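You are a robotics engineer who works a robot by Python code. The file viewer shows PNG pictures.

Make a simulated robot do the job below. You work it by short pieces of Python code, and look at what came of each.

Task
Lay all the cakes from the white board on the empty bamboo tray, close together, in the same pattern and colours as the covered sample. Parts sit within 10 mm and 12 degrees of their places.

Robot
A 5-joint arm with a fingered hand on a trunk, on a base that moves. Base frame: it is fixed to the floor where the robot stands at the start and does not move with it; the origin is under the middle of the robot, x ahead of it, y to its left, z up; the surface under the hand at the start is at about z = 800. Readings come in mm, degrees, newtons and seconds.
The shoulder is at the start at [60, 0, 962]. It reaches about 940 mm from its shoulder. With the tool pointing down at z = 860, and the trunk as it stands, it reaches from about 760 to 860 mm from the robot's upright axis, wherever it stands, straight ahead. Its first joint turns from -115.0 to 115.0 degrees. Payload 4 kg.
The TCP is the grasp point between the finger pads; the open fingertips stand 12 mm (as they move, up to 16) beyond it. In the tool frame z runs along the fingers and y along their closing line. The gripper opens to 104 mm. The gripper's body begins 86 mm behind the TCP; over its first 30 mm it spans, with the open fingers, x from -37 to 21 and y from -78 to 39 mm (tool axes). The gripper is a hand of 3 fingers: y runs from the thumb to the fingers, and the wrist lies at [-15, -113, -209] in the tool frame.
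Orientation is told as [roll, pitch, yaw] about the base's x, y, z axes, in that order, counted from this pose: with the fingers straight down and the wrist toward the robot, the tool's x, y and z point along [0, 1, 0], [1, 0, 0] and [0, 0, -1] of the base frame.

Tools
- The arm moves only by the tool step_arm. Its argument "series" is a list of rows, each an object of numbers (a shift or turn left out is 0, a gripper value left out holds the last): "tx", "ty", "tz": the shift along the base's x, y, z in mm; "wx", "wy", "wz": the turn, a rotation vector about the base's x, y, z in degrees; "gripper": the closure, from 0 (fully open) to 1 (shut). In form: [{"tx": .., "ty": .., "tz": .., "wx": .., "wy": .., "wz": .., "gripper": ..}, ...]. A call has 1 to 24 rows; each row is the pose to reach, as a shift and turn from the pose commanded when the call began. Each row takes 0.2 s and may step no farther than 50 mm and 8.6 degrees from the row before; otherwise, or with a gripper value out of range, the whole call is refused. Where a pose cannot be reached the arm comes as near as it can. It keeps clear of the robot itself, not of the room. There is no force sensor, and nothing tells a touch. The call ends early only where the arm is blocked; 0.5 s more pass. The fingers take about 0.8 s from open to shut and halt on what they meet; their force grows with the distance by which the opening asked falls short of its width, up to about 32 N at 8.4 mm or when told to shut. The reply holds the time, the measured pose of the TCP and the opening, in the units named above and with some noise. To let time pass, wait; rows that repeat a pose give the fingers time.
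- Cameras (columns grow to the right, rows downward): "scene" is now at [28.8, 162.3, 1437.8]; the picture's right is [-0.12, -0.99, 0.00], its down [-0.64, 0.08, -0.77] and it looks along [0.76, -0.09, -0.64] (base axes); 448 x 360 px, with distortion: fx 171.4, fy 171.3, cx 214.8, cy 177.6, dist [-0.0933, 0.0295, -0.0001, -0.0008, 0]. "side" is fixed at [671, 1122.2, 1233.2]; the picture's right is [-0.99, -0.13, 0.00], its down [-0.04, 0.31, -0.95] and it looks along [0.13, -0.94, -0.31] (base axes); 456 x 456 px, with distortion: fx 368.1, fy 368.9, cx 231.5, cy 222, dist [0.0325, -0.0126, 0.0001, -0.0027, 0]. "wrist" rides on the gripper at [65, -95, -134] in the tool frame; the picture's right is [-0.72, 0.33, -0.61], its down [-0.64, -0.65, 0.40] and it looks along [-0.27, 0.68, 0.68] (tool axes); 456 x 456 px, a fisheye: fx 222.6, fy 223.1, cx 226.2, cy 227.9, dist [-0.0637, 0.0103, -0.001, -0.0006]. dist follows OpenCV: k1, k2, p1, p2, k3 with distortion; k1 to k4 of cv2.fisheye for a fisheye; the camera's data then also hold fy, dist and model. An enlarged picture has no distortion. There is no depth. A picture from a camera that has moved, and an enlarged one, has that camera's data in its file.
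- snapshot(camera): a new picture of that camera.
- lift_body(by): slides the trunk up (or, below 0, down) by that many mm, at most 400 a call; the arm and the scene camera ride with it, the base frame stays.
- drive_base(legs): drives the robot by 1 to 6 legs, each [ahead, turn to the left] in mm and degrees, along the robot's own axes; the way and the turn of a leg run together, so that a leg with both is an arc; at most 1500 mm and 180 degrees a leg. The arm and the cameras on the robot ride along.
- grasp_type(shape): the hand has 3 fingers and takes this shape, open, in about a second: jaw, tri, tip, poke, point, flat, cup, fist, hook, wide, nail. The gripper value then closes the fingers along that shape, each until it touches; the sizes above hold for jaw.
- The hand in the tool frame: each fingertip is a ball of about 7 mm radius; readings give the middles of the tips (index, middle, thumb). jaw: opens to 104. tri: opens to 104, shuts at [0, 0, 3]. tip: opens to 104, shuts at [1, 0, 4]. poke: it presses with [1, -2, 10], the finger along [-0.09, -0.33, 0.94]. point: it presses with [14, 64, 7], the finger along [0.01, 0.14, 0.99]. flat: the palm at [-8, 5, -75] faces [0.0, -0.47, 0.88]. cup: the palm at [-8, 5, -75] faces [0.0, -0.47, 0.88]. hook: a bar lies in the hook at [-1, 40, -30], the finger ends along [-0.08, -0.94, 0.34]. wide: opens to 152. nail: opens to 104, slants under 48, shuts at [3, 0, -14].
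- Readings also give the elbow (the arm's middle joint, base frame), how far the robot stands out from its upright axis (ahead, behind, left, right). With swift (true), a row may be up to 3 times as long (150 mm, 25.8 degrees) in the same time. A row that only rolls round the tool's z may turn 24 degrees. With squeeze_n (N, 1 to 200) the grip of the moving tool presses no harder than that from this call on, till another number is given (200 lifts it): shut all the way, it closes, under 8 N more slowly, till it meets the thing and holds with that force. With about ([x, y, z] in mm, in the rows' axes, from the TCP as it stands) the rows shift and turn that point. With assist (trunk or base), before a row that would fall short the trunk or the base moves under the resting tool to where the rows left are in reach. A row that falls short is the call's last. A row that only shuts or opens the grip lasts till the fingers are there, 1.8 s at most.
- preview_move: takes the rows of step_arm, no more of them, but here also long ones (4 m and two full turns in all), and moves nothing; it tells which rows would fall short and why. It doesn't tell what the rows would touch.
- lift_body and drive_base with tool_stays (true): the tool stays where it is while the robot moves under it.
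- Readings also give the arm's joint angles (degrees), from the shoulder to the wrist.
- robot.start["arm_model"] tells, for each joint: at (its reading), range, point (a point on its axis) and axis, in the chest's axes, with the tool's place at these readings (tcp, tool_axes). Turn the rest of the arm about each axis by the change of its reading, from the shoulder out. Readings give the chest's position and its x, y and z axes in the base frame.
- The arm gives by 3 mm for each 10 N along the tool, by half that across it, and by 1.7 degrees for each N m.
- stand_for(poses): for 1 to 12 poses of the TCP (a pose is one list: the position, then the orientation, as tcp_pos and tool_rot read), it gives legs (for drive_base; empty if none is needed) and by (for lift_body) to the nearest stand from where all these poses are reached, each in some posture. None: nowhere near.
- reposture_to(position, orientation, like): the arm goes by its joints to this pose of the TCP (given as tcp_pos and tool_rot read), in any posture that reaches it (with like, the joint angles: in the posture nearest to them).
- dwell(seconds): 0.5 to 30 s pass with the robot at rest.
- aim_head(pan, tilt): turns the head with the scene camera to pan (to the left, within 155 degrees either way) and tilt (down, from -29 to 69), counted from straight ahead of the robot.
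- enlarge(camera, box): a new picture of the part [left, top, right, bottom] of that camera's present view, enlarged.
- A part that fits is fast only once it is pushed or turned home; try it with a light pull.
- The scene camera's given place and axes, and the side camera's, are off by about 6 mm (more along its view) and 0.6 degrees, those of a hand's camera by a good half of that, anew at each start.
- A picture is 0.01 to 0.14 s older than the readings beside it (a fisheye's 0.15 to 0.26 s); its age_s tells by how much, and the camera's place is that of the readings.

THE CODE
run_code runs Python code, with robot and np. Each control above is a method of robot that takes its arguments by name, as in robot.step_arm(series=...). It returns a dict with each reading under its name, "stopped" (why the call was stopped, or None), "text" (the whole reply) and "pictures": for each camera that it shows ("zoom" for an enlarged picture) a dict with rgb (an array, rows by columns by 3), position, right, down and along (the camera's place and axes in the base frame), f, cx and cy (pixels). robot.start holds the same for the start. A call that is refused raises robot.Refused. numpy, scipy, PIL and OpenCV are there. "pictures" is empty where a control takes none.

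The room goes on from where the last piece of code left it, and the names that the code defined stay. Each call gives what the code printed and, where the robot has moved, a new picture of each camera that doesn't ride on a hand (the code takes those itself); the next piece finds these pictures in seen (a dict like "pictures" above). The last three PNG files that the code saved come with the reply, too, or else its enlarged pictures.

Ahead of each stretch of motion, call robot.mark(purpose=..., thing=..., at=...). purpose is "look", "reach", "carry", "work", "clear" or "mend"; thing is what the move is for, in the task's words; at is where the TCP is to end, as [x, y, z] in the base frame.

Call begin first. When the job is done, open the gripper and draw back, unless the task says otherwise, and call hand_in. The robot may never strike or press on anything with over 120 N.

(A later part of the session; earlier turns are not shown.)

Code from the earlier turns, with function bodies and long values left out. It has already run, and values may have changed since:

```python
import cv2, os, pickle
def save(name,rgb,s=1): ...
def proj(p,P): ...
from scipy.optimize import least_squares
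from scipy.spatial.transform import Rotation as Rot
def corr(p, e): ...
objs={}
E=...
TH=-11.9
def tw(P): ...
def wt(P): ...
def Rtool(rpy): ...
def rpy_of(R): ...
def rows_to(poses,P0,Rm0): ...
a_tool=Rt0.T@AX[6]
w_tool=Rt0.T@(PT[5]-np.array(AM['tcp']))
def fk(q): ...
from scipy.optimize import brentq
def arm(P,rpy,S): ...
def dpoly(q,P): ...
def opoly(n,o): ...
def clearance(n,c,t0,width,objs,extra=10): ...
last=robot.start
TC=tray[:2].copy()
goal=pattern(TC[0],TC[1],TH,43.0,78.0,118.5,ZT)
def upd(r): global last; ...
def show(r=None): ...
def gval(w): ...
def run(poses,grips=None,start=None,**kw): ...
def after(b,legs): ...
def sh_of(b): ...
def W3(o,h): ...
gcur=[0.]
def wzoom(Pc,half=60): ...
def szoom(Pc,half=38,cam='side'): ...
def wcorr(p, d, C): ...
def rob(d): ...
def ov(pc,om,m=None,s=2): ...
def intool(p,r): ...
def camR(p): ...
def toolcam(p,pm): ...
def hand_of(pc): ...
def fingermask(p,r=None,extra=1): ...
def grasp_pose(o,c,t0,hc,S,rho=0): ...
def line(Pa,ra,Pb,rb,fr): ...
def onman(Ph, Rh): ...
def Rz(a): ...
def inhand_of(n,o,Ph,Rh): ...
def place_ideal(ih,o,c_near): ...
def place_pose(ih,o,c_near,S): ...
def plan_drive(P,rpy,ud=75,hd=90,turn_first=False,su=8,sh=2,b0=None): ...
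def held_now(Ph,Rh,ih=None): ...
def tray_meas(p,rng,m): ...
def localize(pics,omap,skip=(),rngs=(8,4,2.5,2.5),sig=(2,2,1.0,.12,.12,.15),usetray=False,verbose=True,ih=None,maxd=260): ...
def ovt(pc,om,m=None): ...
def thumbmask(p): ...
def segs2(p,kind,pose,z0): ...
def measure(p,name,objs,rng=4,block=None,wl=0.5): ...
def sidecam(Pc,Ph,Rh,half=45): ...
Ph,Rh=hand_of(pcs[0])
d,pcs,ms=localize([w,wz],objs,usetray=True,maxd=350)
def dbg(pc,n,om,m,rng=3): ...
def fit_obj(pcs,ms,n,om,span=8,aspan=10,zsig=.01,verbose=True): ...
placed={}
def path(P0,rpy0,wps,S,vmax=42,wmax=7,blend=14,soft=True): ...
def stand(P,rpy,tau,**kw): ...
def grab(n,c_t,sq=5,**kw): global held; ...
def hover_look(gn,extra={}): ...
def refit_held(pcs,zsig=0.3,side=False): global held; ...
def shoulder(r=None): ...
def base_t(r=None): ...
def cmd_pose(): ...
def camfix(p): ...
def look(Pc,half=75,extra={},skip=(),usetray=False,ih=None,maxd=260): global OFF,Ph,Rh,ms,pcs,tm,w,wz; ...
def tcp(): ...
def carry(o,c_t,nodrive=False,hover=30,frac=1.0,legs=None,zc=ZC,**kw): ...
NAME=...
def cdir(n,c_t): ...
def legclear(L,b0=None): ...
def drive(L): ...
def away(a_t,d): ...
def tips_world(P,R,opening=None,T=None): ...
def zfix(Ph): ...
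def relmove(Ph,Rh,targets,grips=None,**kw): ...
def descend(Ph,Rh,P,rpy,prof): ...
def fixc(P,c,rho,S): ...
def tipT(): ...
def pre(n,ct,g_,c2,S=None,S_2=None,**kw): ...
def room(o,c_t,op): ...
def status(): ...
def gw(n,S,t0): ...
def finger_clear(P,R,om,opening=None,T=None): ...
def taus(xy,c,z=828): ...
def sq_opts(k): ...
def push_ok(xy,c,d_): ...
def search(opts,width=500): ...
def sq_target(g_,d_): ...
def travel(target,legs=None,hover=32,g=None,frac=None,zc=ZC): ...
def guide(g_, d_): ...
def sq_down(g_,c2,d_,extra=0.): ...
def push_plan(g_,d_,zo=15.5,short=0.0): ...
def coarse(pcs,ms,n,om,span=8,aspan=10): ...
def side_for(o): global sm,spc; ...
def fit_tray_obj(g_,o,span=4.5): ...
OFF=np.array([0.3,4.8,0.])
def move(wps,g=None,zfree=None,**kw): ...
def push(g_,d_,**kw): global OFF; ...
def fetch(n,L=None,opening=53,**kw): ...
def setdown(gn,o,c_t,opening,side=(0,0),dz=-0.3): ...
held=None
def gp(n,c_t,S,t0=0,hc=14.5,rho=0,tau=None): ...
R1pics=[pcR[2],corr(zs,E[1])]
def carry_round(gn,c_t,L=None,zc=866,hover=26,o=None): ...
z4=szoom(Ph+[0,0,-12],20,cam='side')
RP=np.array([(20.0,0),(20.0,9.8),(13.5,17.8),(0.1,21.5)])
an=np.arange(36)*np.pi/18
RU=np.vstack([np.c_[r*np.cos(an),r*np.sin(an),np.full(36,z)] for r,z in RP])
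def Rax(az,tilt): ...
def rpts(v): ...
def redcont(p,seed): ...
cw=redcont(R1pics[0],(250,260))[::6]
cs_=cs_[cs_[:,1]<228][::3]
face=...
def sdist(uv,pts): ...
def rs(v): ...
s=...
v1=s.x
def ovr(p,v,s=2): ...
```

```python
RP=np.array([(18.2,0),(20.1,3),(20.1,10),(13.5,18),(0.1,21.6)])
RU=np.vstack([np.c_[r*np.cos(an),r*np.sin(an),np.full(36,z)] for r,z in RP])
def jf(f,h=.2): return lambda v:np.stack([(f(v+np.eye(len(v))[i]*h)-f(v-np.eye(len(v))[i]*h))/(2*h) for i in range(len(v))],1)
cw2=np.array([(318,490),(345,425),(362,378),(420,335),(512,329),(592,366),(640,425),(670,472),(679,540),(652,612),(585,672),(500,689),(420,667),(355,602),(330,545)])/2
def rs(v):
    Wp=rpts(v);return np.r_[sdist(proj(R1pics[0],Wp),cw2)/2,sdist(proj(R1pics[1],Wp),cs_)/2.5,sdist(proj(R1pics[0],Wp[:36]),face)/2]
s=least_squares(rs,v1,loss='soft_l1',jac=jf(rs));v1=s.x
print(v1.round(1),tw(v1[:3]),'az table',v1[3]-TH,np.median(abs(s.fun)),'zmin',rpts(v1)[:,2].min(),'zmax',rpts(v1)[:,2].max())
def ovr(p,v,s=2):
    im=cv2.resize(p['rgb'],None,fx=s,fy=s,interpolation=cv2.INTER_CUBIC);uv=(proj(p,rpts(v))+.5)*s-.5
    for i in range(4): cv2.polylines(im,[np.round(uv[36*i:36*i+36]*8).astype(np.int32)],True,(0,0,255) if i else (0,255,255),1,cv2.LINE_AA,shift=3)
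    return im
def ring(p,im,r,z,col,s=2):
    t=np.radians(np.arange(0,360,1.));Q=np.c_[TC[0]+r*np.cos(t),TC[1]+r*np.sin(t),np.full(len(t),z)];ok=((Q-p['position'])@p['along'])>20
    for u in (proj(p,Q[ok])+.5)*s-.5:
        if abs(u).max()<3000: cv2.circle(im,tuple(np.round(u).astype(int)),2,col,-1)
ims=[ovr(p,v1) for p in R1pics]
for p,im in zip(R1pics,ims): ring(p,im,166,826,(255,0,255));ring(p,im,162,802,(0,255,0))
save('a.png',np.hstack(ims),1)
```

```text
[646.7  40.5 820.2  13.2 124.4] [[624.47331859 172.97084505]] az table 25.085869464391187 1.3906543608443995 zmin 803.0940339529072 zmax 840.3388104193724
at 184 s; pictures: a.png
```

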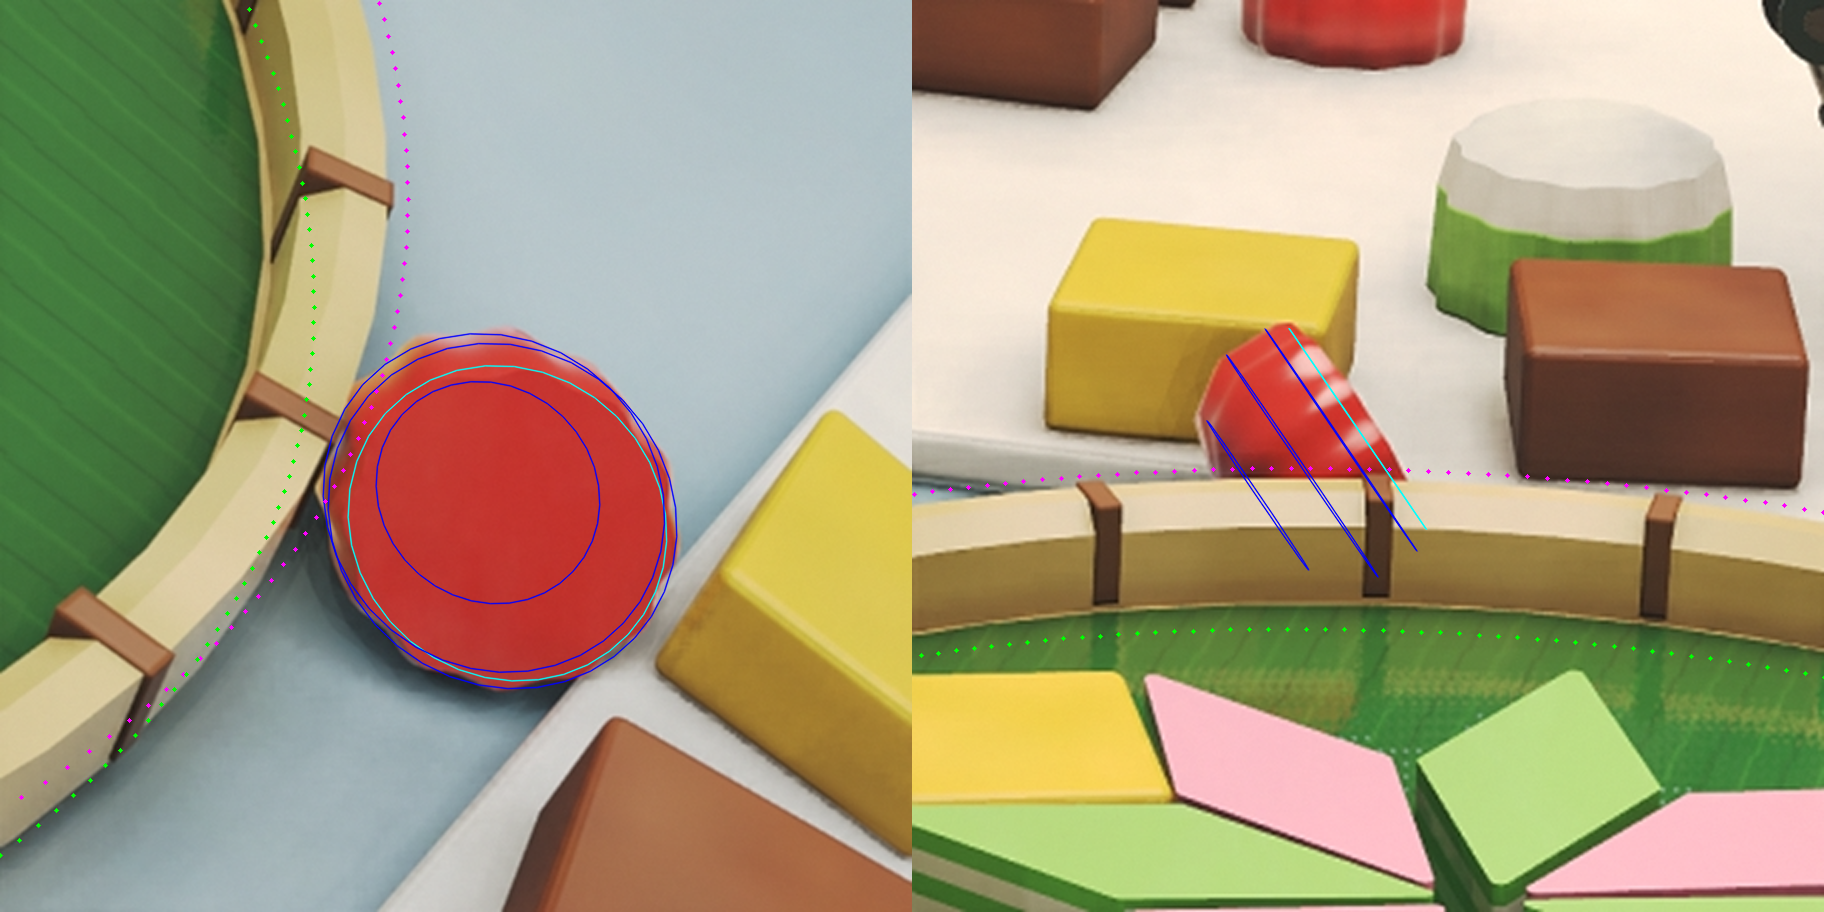

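```python
def pres(P,rpy,S):
    R=Rtool(rpy);d=(P+R@w_tool-S)[:2];d/=np.linalg.norm(d);a=R@a_tool;return d[0]*a[1]-d[1]*a[0]
def ppose(P,rho,c,S): return np.array(P,float),Rtool([brentq(lambda t:pres(P,[t,rho,c],S),-50,50),rho,c])
def shoulder_on():
    Pc,Rc=cmd_pose();r=rpy_of(Rc);S=shoulder()
    if abs(r[1]-37)>20: return (S+onman(Pc,Rc)[0])/2
    return S
def ppath(wps,S=None,start=None,vmax=40,wmax=7,blend=14,soft=True):
    # waypoints (P,rho,c); blended corners
    S=shoulder_on() if S is None else S;Pc,Rc=start or cmd_pose();r=rpy_of(Rc)
    K=[np.r_[Pc,r[1],r[2]]]+[np.r_[p,a,b] for p,a,b in wps];Q=[K[0]]
    ln=lambda a,b:max(np.linalg.norm((b-a)[:3]),vmax/wmax*np.linalg.norm((b-a)[3:]),1e-6)
    for i in range(1,len(K)):
        if i<len(K)-1:
            la,lb=ln(K[i-1],K[i]),ln(K[i],K[i+1]);fa=min(0.5,blend*(3 if la>lb else 1)/la);fb=min(0.5,blend*(1 if la>lb else 3)/lb)
            A=K[i]+(K[i-1]-K[i])*fa;B=K[i]+(K[i+1]-K[i])*fb
            Q+=list(Q[-1]+(A-Q[-1])*np.linspace(0,1,20)[1:,None]);Q+=[(1-t)**2*A+2*t*(1-t)*K[i]+t*t*B for t in np.linspace(0,1,12)[1:]]
        else: Q+=list(Q[-1]+(K[i]-Q[-1])*np.linspace(0,1,20)[1:,None])
    Q=np.array(Q);s=np.r_[0,np.cumsum([ln(a,b)/vmax for a,b in zip(Q,Q[1:])])];T=s[-1];n=2;up=[0.25,0.5,0.75];dn=[0.05,0.18,0.42,0.7] if soft else [0.35,0.7]
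    while True:
        v=np.array([min(up[i] if i<len(up) else 1,dn[n-1-i] if n-1-i<len(dn) else 1) for i in range(n)])
        if v.sum()>=T: break
        n+=1
    qs=[np.array([np.interp(x,s,Q[:,j]) for j in range(5)]) for x in np.cumsum(v)/v.sum()*T]
    return [ppose(q[:3],q[3],q[4],S) for q in qs]
def r1grasp(v,rho=42,c=21+TH,S=None):
    Ra=Rax(v[3],v[4]);a=Ra[:,2];e=-Ra[:,0];Gm=v[:3]+1.0*a+8.5*e;P=Gm.copy();S=shoulder() if S is None else S
    for i in range(3): R=ppose(P,rho,c,S)[1];P=Gm-R@[-2,0,3.7]
    return P,R
Pg,Rg=r1grasp(v1);print(Pg.round(1),rpy_of(Rg).round(1),(-Rax(v1[3],v1[4])[:,0]).round(2))
To=[[6,22.8,4],[-11.3,22.8,4],[0.3,-23.1,3]]
def chain(P,R,T):
    T=np.array(T,float);out=[]
    for t in T[:2]: out+=[(t,7),(t+[0,4,8],1),(t+[1,9,-12],8.5),(t+[2,13,-38],9)]
    t=T[2];out+=[(t,8),(t+[0,-5,9],1),(t+[0,-9,-17],9),(t+[-2,-12,-48],12)]
    return [(P+R@q,r) for q,r in out]
for q,r in chain(Pg,Rg,To): print(tw(q)[0].round(1),'z',round(q[2],1),'floor',round(q[2]-r-800,1),'rim',round(np.hypot(*(q[:2]-TC[:2]))-r-165,1))
Phov=Pg-Rg[:,2]*40;Pc,Rc=cmd_pose();r0=rpy_of(Rc);cg=21+TH
psA=ppath([(np.r_[Pc[:2],876],3,r0[2]),(np.r_[Phov[:2]+[4,0],878],40,cg),(Phov,42,cg)])
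for p,R in psA: print(p.round(),rpy_of(R).round(1),'low',round(min(q[2]-r for q,r in chain(p,R,To))))
Pf=np.r_[wt([720,72])[0],840];cf=np.degrees(np.arctan2(*(Pf-shoulder())[1::-1]))+1.5
big=psA+[(Pg,Rg),ppose(Pg+[0,0,45],42,cg,shoulder()),ppose(Pf+[0,0,36],0,cf,shoulder()),ppose(Pf,-36,cf,shoulder()),ppose(Pf+[-25,8,5],-36,cf,shoulder())]
print(robot.preview_move(series=rows_to(big,Pc,Rc))['text']);print(rpy_of(big[-2][1]).round(1))
```

```text
[654.4  44.1 829.5] [ 1.4 42.   9.1] [0.55 0.13 0.82]
[642.5 188.9] z 811.3 floor 4.3 rim 3.7
[640.2 188.2] z 802.7 floor 1.7 rim 9.3
[655.9 194.8] z 814.3 floor 5.8 rim 3.2
[674.8 202.5] z 830.9 floor 21.9 rim 6.7
[648.4 172.6] z 811.0 floor 4.0 rim 20.9
[646.1 172. ] z 802.4 floor 1.4 rim 26.5
[661.9 178.6] z 814.0 floor 5.5 rim 20.3
[680.8 186.2] z 830.6 floor 21.6 rim 23.4
[613.2 171.5] z 842.7 floor 34.7 rim 8.9
[604.  168.2] z 839.4 floor 38.4 rim 17.0
[617.7 172.8] z 861.4 floor 52.4 rim 7.9
[635.9 176.9] z 886.4 floor 74.4 rim 7.0
[605. 109. 830.] [0.3 0.4 3.4] low 817
[605. 109. 847.] [0.3 1.4 3.4] low 834
[607. 107. 871.] [-0.   4.   3.6] low 856
[620.  97. 876.] [-1.2 10.1  4.5] low 859
[633.  87. 877.] [-1.8 16.2  5.4] low 857
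[646.  77. 877.] [-1.9 22.3  6.4] low 855
[660.  67. 877.] [-1.5 28.4  7.3] low 853
[673.  57. 878.] [-0.5 34.5  8.2] low 851
[681.  50. 875.] [ 0.4 38.7  8.9] low 848
[683.  47. 867.] [ 1.1 41.2  9.1] low 839
[681.  47. 861.] [ 1.2 41.8  9.1] low 833
[681.  47. 859.] [ 1.3 42.   9.1] low 831
every row is in reach
fingertips at the last pose, as now bent (base frame): [[721.0, -74.0, 858.0], [716.0, -90.0, 860.0], [670.0, -69.0, 825.0]]
[ -3.3 -36.  -12.3]
at 184 s; pictures: scene, side
```

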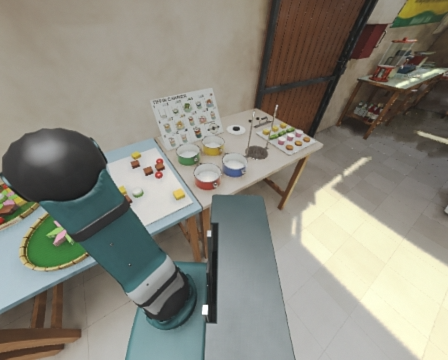

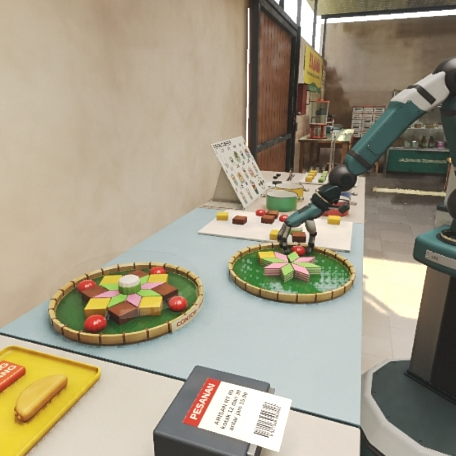

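```python
robot.mark(purpose='mend',thing='red cake that fell between the board and the tray',at=(Pg-OFF).round().tolist())
gs=[None]*3+[gval(30)]*(len(psA)-3)
run(psA,gs,(Pc,Rc));gcur[0]=gval(30)
print(last['fingertips'],last['grip_width'],last['tcp_pos'],last['tool_rot'],last['joint angles'])
w,wz=wzoom(v1[:3]-OFF,55)
d_,pcs,ms=localize([w,wz],{**objs,**placed},usetray=True,verbose=True);Ph,Rh=hand_of(pcs[0]);print(Ph.round(1),rpy_of(Rh).round(1),(Ph-cmd_pose()[0]).round(1))
save('a.png',ov(pcs[0],{**objs,**placed}),1);save('b.png',ovr(pcs[1],v1),1)
zs=corr(szoom(v1[:3]+[15,0,15],22,cam='side'),E[1]);im=ovr(zs,v1)
for t,r in zip(tips_world(Ph,Rh),(7,7,8)):
    uv=(proj(zs,t)[0]+.5)*2-.5;rr=r*zs['f']*2/np.linalg.norm(t-zs['position']);cv2.circle(im,tuple(np.round(uv).astype(int)),int(rr),(0,255,255),1)
save('c.png',im,1)
```

```text
[[6.3, 22.0, 4.0], [-11.2, 22.9, 4.1], [0.4, -22.1, 2.9]] 30.6 [679.7, 44.5, 859.1] [1.1, 41.8, 9.1] [45.8, 42.3, 0.0, 69.6, 0.0, 73.0, -10.8]
loc [-0.89  0.54  1.73 -0.01  0.03  0.17] n 356 med 0.27
[679.6  48.3 861.2] [ 1.2 41.8  9.3] [-1.   1.1  1.4]
at 187 s; pictures: scene, side, a.png, b.png, c.png
```

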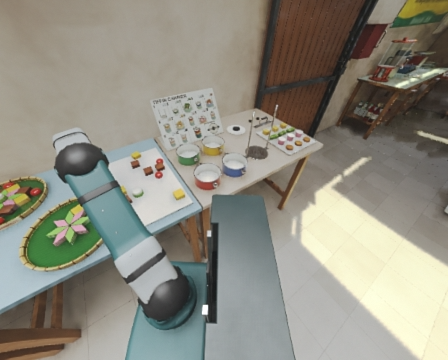

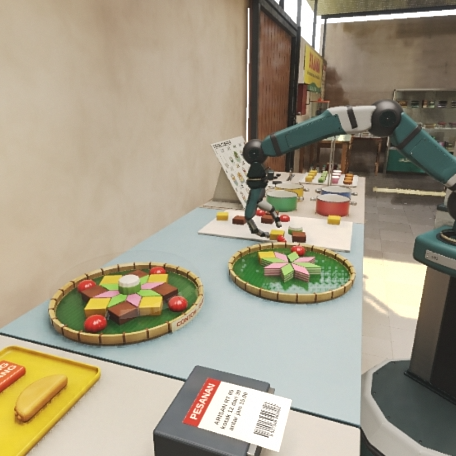

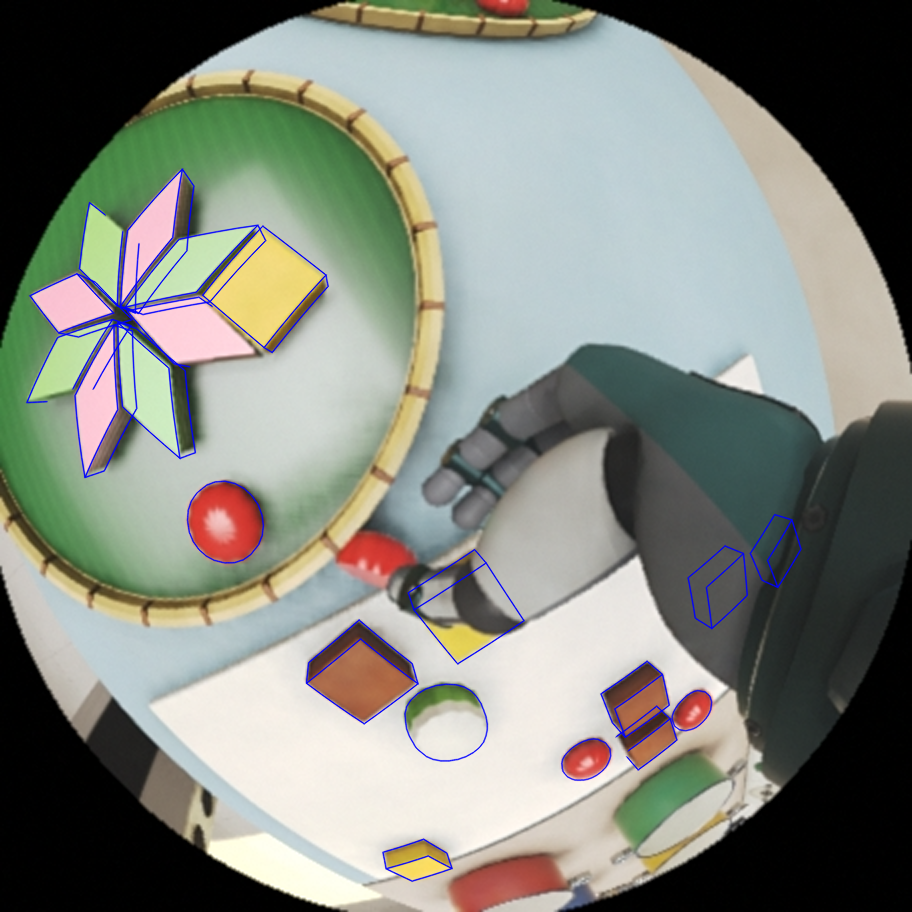

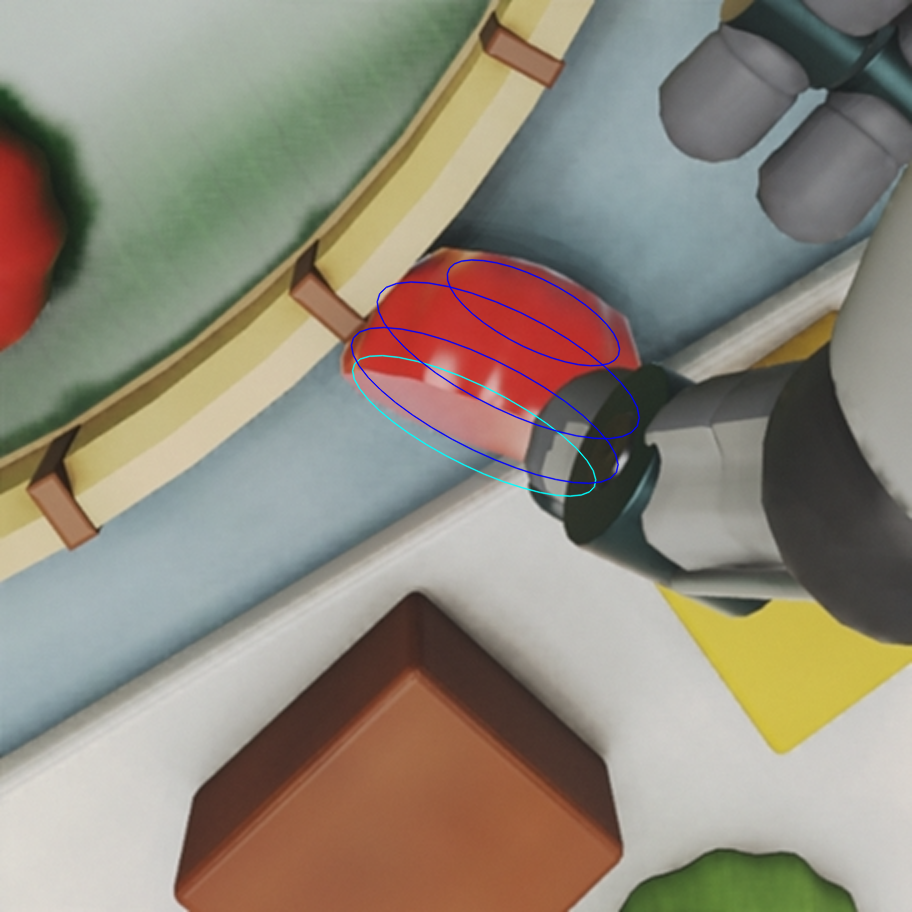

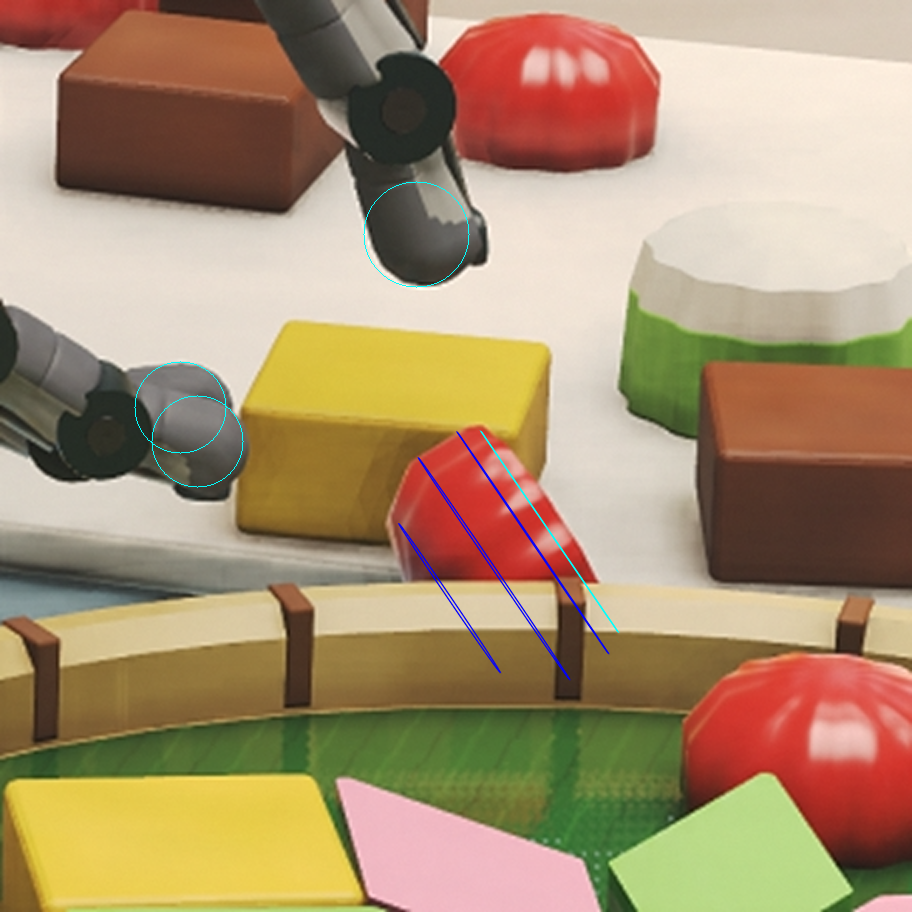

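```python
c3=np.array([(343,370),(350,345),(385,297),(420,263),(447,247),(520,254),(585,283),(628,322),(639,360),(420,424),(480,452)])/2
f3=np.array([(346,376),(410,378),(445,391),(490,408),(522,424),(420,424),(480,452)])/2
pw3=pcs[1];RU0=RU.copy()
def rs(v):
    Wp=((RU0*[v[5]/20,v[5]/20,v[6]/21.6])-[0,0,9])@Rax(v[3],v[4]).T+v[:3]
    return np.r_[sdist(proj(R1pics[0],Wp),cw2)/2,sdist(proj(R1pics[1],Wp),cs_)/4,sdist(proj(R1pics[0],Wp[:36]),face)/2,sdist(proj(pw3,Wp),c3)/1.5,sdist(proj(pw3,Wp[:36]),f3)/2]
s=least_squares(rs,np.r_[v1[:5],20,21.6],loss='soft_l1',jac=jf(rs));v7=s.x;v1=v7[:5];RU=RU0*[v7[5]/20,v7[5]/20,v7[6]/21.6]
print(v7.round(1),tw(v1[:3]),'az table',v1[3]-TH,np.median(abs(s.fun)),'zmin',rpts(v1)[:,2].min())
save('a.png',np.hstack([ovr(R1pics[0],v1,1),ovr(pw3,v1,1),ovr(zs,v1,1)]),1.4)
Pg,Rg=r1grasp(v1);print(Pg.round(1),rpy_of(Rg).round(1),(Rg.T@(Pg-Ph)).round(1))
To=last['fingertips']
for q,r in chain(Pg,Rg,To):
    l=Rax(v1[3],v1[4]).T@(q-v1[:3]);print(tw(q)[0].round(1),'z',round(q[2],1),'floor',round(q[2]-r-800,1),'rim',round(np.hypot(*(q[:2]-TC[:2]))-r-164,1),'in cake frame',l.round(1))
```

```text
[647.3  40.5 819.7  14.5 119.5  20.7  23.5] [[624.99714212 173.13726203]] az table 26.43956915858255 0.9665849237301181 zmin 800.5855501629056
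[654.3  44.1 829.3] [ 1.4 42.   9.1] [-1.1  2.3 40.8]
[641.7 189. ] z 811.8 floor 4.8 rim 4.3 in cake frame [-4.   6.7 23.1]
[639.5 188.3] z 803.1 floor 2.1 rim 9.9 in cake frame [ 4.7  7.1 25.3]
[655.2 194.9] z 814.7 floor 6.2 rim 3.8 in cake frame [-13.8   6.   34.5]
[674.1 202.6] z 831.3 floor 22.3 rim 7.2 in cake frame [-38.3   4.5  44. ]
[648.3 172.8] z 810.8 floor 3.8 rim 21.7 in cake frame [ -2.5 -10.7  22.4]
[646.  172.1] z 802.2 floor 1.2 rim 27.4 in cake frame [  6.2 -10.3  24.6]
[661.8 178.7] z 813.7 floor 5.2 rim 21.1 in cake frame [-12.3 -11.4  33.8]
[680.7 186.4] z 830.4 floor 21.4 rim 24.2 in cake frame [-36.8 -13.   43.3]
[613.9 171.9] z 842.0 floor 34.0 rim 9.7 in cake frame [-14.3   3.9 -20.1]
[604.7 168.6] z 838.6 floor 37.6 rim 17.8 in cake frame [ -6.6   5.  -26.9]
[618.4 173.2] z 860.6 floor 51.6 rim 8.7 in cake frame [-32.8   3.  -25.3]
[636.6 177.3] z 885.6 floor 73.6 rim 7.9 in cake frame [-63.5  -1.4 -21.8]
at 187 s; pictures: a.png
```

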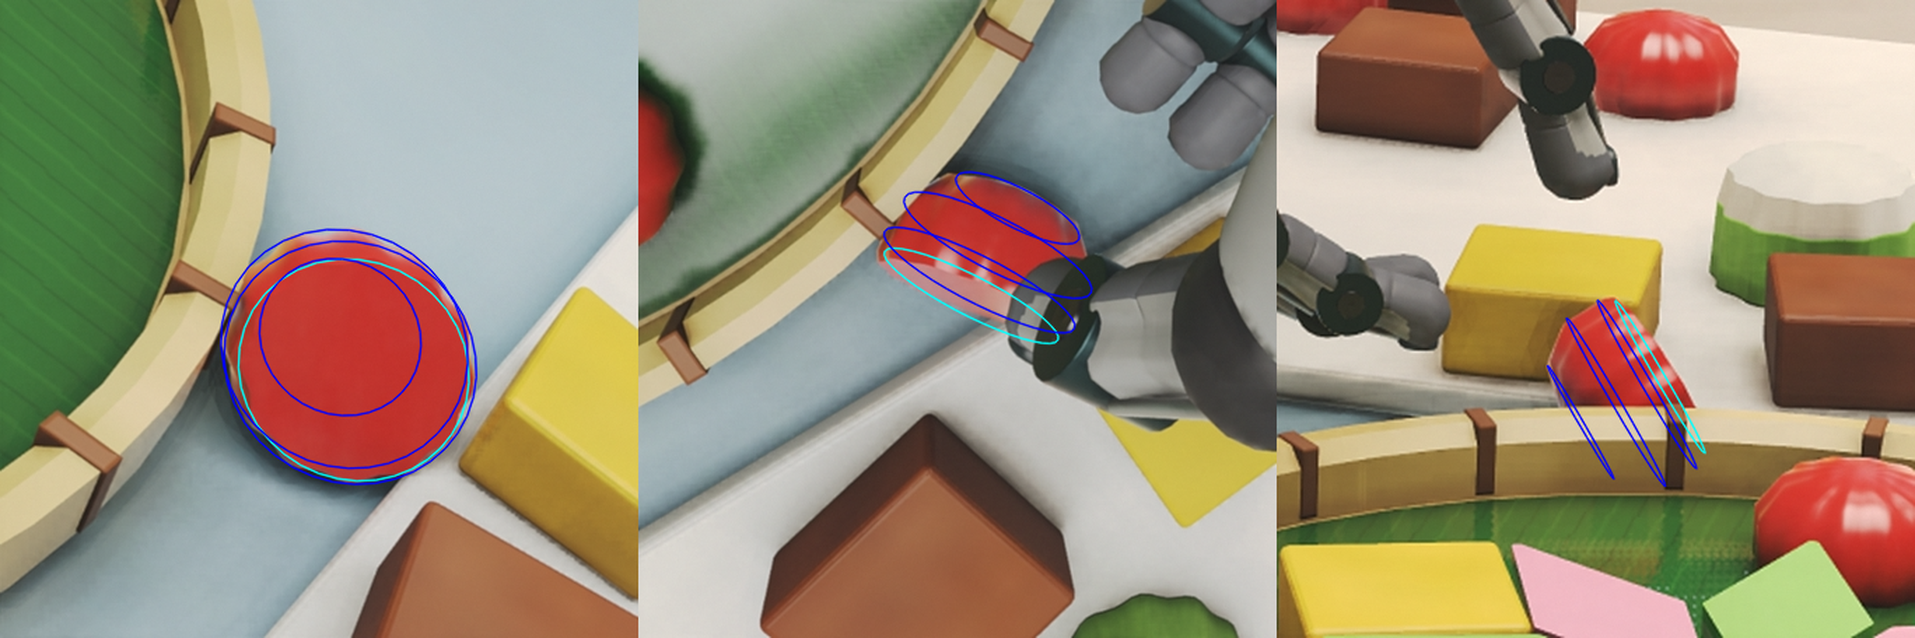

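```python
Ra=Rax(v1[3],v1[4]);a_=Ra[:,2];e_=-Ra[:,0];cg=23+TH;rg=37
S=shoulder()+np.r_[(Ph-cmd_pose()[0])[:2],0]
Gm=v1[:3]+1.2*a_+8*e_;Pg=Gm.copy()
for i in range(3): Rg=ppose(Pg,rg,cg,S)[1];Pg=Gm-Rg@[-2,0,3.7]
To=[[6.3,24,4],[-11.2,24.7,4.1],[0.4,-24.1,2.9]]
for q,r in chain(Pg,Rg,To):
    l=Ra.T@(q-v1[:3]);print(tw(q)[0].round(1),'floor',round(q[2]-r-800,1),'rim',round(np.hypot(*(q[:2]-TC[:2]))-r-164,1),l.round(1))
print(Pg.round(1),rpy_of(Rg).round(1),(Ra.T@(Ph-Pg)).round(1))
ps=[ppose(Ph*0.45+0.55*(Pg+e_*30),39,cg-0.7,S)]+[ppose(Pg+e_*d,rg,cg,S) for d in (27,17,8,2.5,0,0)]
Ph0=Ph-[0,0,0.3]
run(ps,[gval(34)]*6+[1.0],(Ph0,Rh),squeeze_n=5);gcur[0]=1.0
print(last['fingertips'],last['grip_width'],last['tcp_pos'],last['tool_rot'])
def r1look(v,half=55):
    global w,wz,pcs,ms,Ph,Rh,zs
    w,wz=wzoom(v[:3]-OFF,half)
    d_,pcs,ms=localize([w,wz],{**objs,**placed},usetray=True,verbose=True);Ph,Rh=hand_of(pcs[0]);print(Ph.round(1),rpy_of(Rh).round(1),(Ph-cmd_pose()[0]).round(1))
    save('b.png',ovr(pcs[1],v),1)
    zs=corr(szoom(v[:3]+[0,0,10],22,cam='side'),E[1]);im=ovr(zs,v)
    for t,r in zip(tips_world(Ph,Rh),(7,7,8)):
        uv=(proj(zs,t)[0]+.5)*2-.5;rr=r*zs['f']*2/np.linalg.norm(t-zs['position']);cv2.circle(im,tuple(np.round(uv).astype(int)),int(rr),(0,255,255),1)
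    save('c.png',im,1)
r1look(v1)
```

```text
[643.7 190.4] floor 4.3 rim 3.8 [-4.8  7.1 25.4]
[642.2 189.8] floor 1.6 rim 9.7 [ 3.7  7.2 28.3]
[656.6 197. ] floor 7.0 rim 2.7 [-15.5   7.3  35.9]
[673.5 205.2] floor 24.9 rim 4.7 [-40.8   7.1  43.3]
[651.  174.5] floor 3.8 rim 21.3 [ -4.1 -10.4  25.1]
[649.5 173.9] floor 1.0 rim 27.2 [  4.4 -10.3  28. ]
[663.9 181.1] floor 6.5 rim 20.1 [-14.8 -10.2  35.6]
[680.8 189.3] floor 24.4 rim 21.9 [-40.1 -10.4  43. ]
[611.2 170.2] floor 33.2 rim 10.7 [-12.    3.5 -22.4]
[602.6 166.6] floor 36.0 rim 19.4 [ -3.8   4.1 -28.6]
[614.  171.4] floor 51.2 rim 9.2 [-30.1   3.3 -29.1]
[629.8 175.9] floor 74.7 rim 6.7 [-61.1   0.4 -28.2]
[653.9  44.2 829. ] [ 0.  37.  11.1] [-40.8  -2.5   6.7]
[[6.6, 12.5, 4.1], [-11.2, 12.6, 3.3], [0.0, -17.5, 2.8]] 15.6 [654.2, 37.4, 828.1] [0.2, 37.5, 10.9]
loc [-1.17 -0.51 -0.44 -0.07 -0.04  0.27] n 300 med 0.28
[653.2  42.9 827.5] [ 0.1 37.5 10.9] [-1.9 -0.5 -0.1]
at 190 s; pictures: scene, side, b.png, c.png
```

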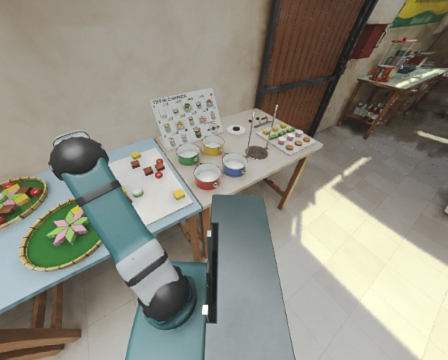

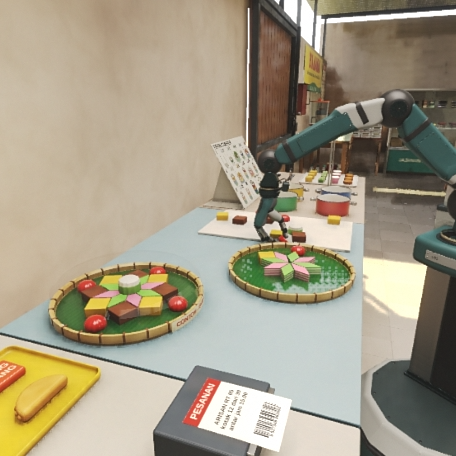

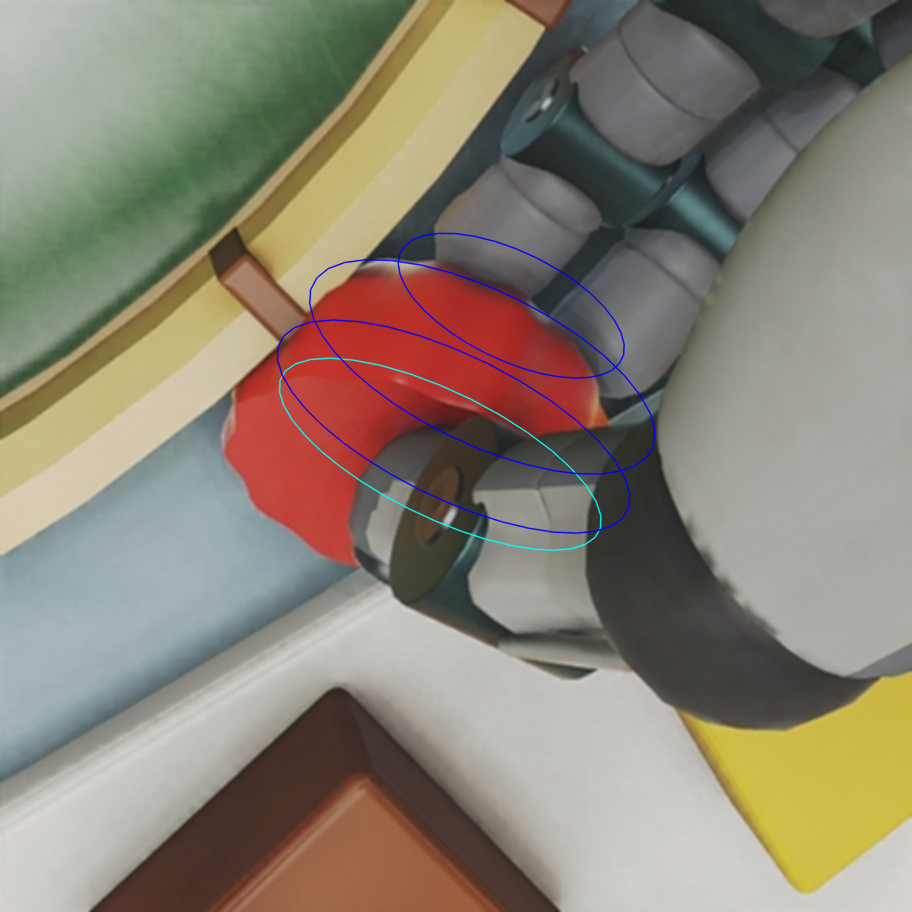

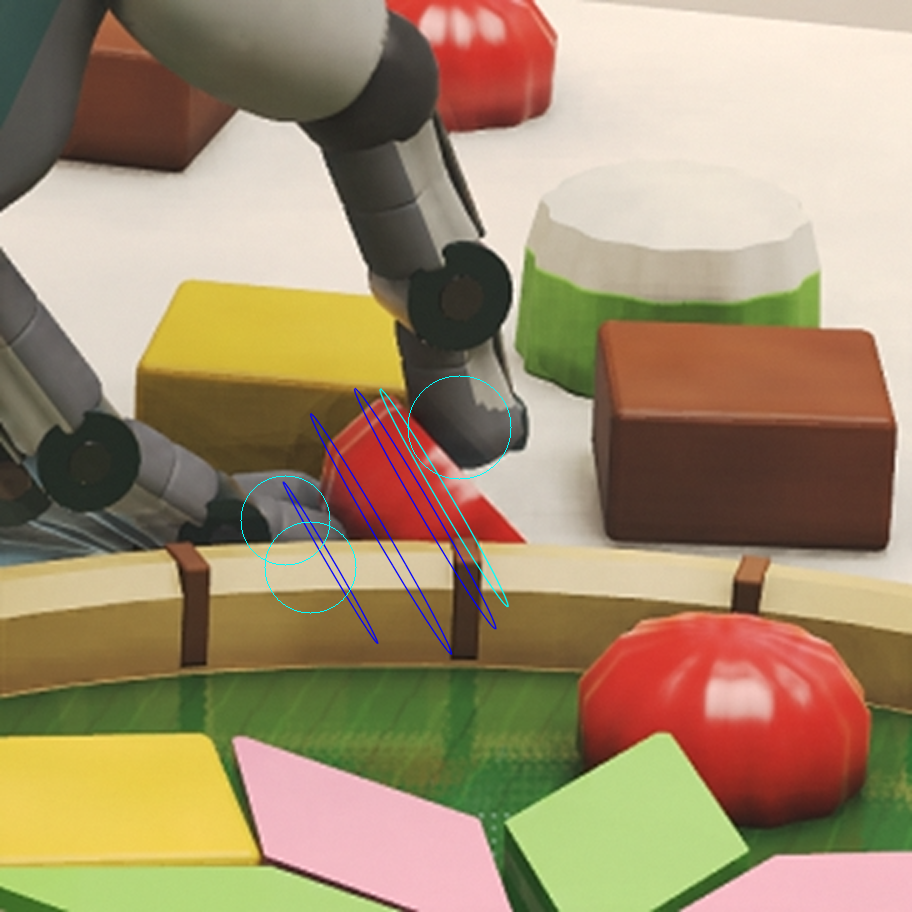

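```python
def fitpts(v0,sil,base=()):
    def rs(v):
        Wp=rpts(v);return np.concatenate([(v-v0)/30]+[sdist(proj(p,Wp),np.array(q)/2)/s for p,q,s in sil]+[sdist(proj(p,Wp[:36]),np.array(q)/2)/s for p,q,s in base])
    s=least_squares(rs,v0,loss='soft_l1',jac=jf(rs));print(s.x.round(1),'az table',round(s.x[3]-TH,1),'med',np.median(abs(s.fun[5:])).round(2),'zmin',rpts(s.x)[:,2].min().round(1));return s.x
v2=fitpts(v1+[-3,0,0,0,15],[(pcs[1],[(222,440),(235,395),(310,312),(360,272),(420,262),(475,277),(545,320),(590,365),(605,425),(248,497),(300,543),(350,563)],2),(zs,[(385,398),(345,425),(328,447),(322,490),(400,402),(525,540),(490,503)],3)],[(pcs[1],[(238,400),(300,380),(380,372),(430,385),(224,445),(248,497),(300,543),(350,563)],3)])
Ra=Rax(v2[3],v2[4])
for t in tips_world(Ph,Rh): l=Ra.T@(t-v2[:3])+[0,0,9];print(l.round(1),np.hypot(*l[:2]).round(1))
print('axis in tool',(Rh.T@Ra[:,2]).round(2),'centre in tool',(Rh.T@(v2[:3]-Ph)).round(1))
save('a.png',np.hstack([ovr(pcs[1],v2),ovr(zs,v2)]),1)
```

```text
[640.8  41.2 819.3  17.6 134. ] az table 29.5 med 0.59 zmin 801.8
[-12.3   3.6  25.5] 12.8
[-11.7 -14.1  24. ] 18.3
[-9.8 -0.3 -4.9] 9.8
axis in tool [0.08 0.99 0.12] centre in tool [ 0.6 -4.9 14.1]
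at 190 s; pictures: a.png
```

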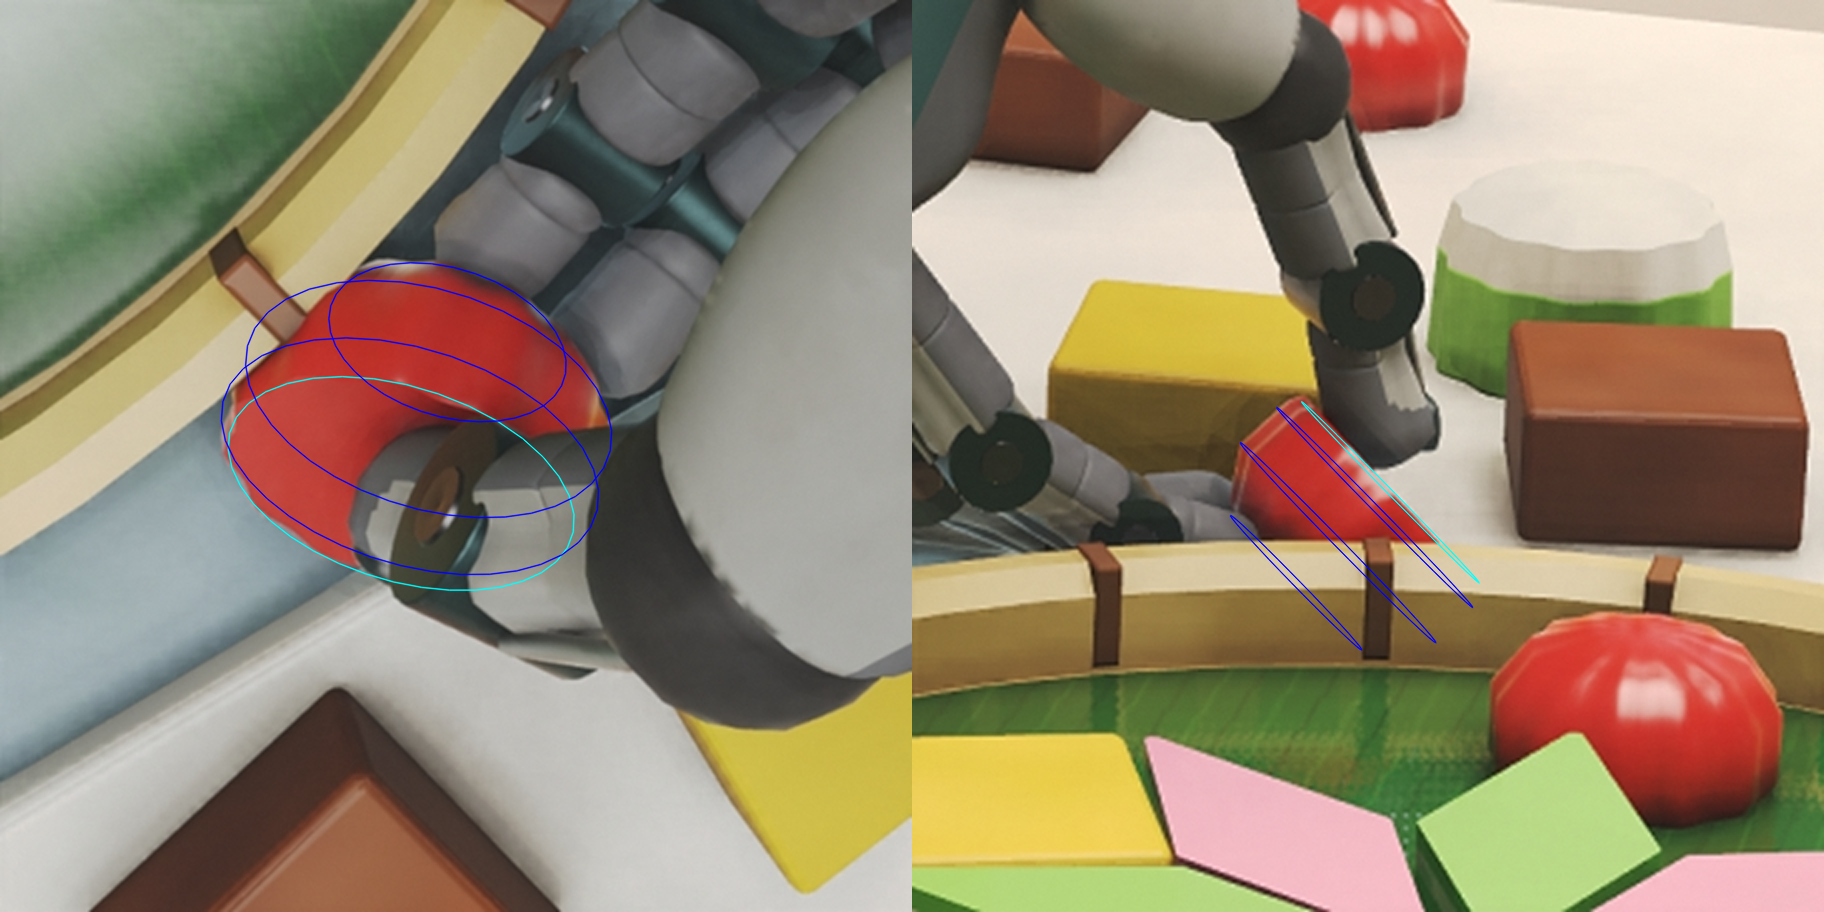

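```python
ihR=dict(p=Rh.T@(v2[:3]-Ph),a=Rh.T@Ra[:,2])
def r1now(P,R): a=R@ihR['a'];return np.r_[P+R@ihR['p'],np.degrees(np.arctan2(a[1],a[0])),np.degrees(np.arccos(a[2]))]
OFF=OFF+np.r_[(Ph-cmd_pose()[0])[:2],0]
S=shoulder();Pf=np.r_[wt([720,72])[0],840];cf=np.degrees(np.arctan2(*(Pf-S)[1::-1]))-1.2;RHO=-42
Pf,Rf=ppose(Pf,RHO,cf,S);vf=r1now(Pf,Rf);Pf[2]+=811.6-rpts(vf)[:,2].min();print(Pf.round(1),rpy_of(Rf).round(1),r1now(Pf,Rf).round(1))
robot.mark(purpose='mend',thing='fallen red cake, stood up on the white board',at=(Pf-OFF).round().tolist())
w0=last['grip_width'];Pc,Rc=cmd_pose()
run([(Pc+[0,0,z],Rc) for z in (3,8,15,22)]);print('  width',w0,'->',last['grip_width'],last['fingertips'])
assert abs(last['grip_width']-w0)<1.5
Pc,Rc=cmd_pose();r0=rpy_of(Rc)
psB=ppath([(np.r_[Pc[:2],878],30,r0[2]-1),(np.r_[Pf[:2]*.85+Pc[:2]*.15,876],-26,cf+2),(Pf+[0,0,14],RHO,cf)],S=S)
for p,R in psB: print(tw(p)[0].round(),p[2].round(),rpy_of(R).round(1),'low',round(rpts(r1now(p,R))[:,2].min()))
```

```text
[719.4 -78.  846. ] [ -0.3 -42.  -14.9] [725.2 -79.  832.2  -9.1  54.9]
  width 15.6 -> 14.5 [[6.6, 12.5, 4.1], [-11.4, 11.8, 3.5], [0.0, -17.5, 2.8]]
[630. 177.] 856.0 [-0.3 35.9 10.5] low 830
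[630. 177.] 868.0 [-1.3 32.6 10.1] low 841
[634. 173.] 876.0 [-2.5 27.9  8.8] low 848
[641. 164.] 878.0 [-3.7 21.8  6.4] low 847
[650. 154.] 877.0 [-4.5 15.8  4. ] low 845
[658. 144.] 877.0 [-5.   9.7  1.5] low 844
[666. 135.] 877.0 [-5.1  3.6 -0.9] low 842
[674. 125.] 877.0 [-4.8 -2.4 -3.4] low 842
[683. 116.] 877.0 [-4.2 -8.5 -5.8] low 841
[691. 106.] 876.0 [ -3.3 -14.5  -8.3] low 840
[699.  96.] 876.0 [ -2.1 -20.6 -10.7] low 840
[707.  87.] 875.0 [ -0.9 -26.8 -12.9] low 838
[713.  81.] 869.0 [ -0.6 -33.2 -13.8] low 833
[716.  76.] 864.0 [ -0.5 -37.8 -14.4] low 829
[719.  73.] 861.0 [ -0.4 -40.5 -14.7] low 827
[720.  72.] 860.0 [ -0.3 -41.7 -14.9] low 826
[720.  72.] 860.0 [ -0.3 -42.  -14.9] low 826
at 191 s; pictures: scene, side
```

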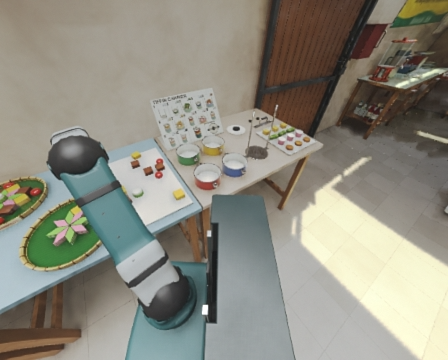

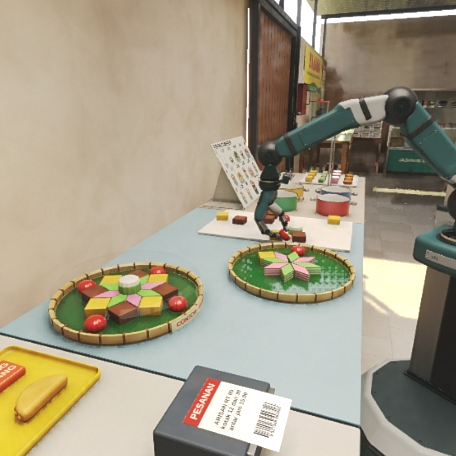

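```python
Pc,Rc=cmd_pose();r1look(r1now(Pc,Rc));print(last['grip_width'])
save('b.png',ovr(pcs[1],r1now(Ph,Rh)),1);save('c.png',ovr(zs,r1now(Ph,Rh)),1)
```

```text
loc [-0.65 -1.07 -3.94 -0.16 -0.05  0.16] n 316 med 0.26
[653.1  42.9 846.4] [ 0.1 37.3 10.9] [-0.  -0.2 -3.1]
14.5
at 191 s; pictures: scene, side, b.png, c.png
```

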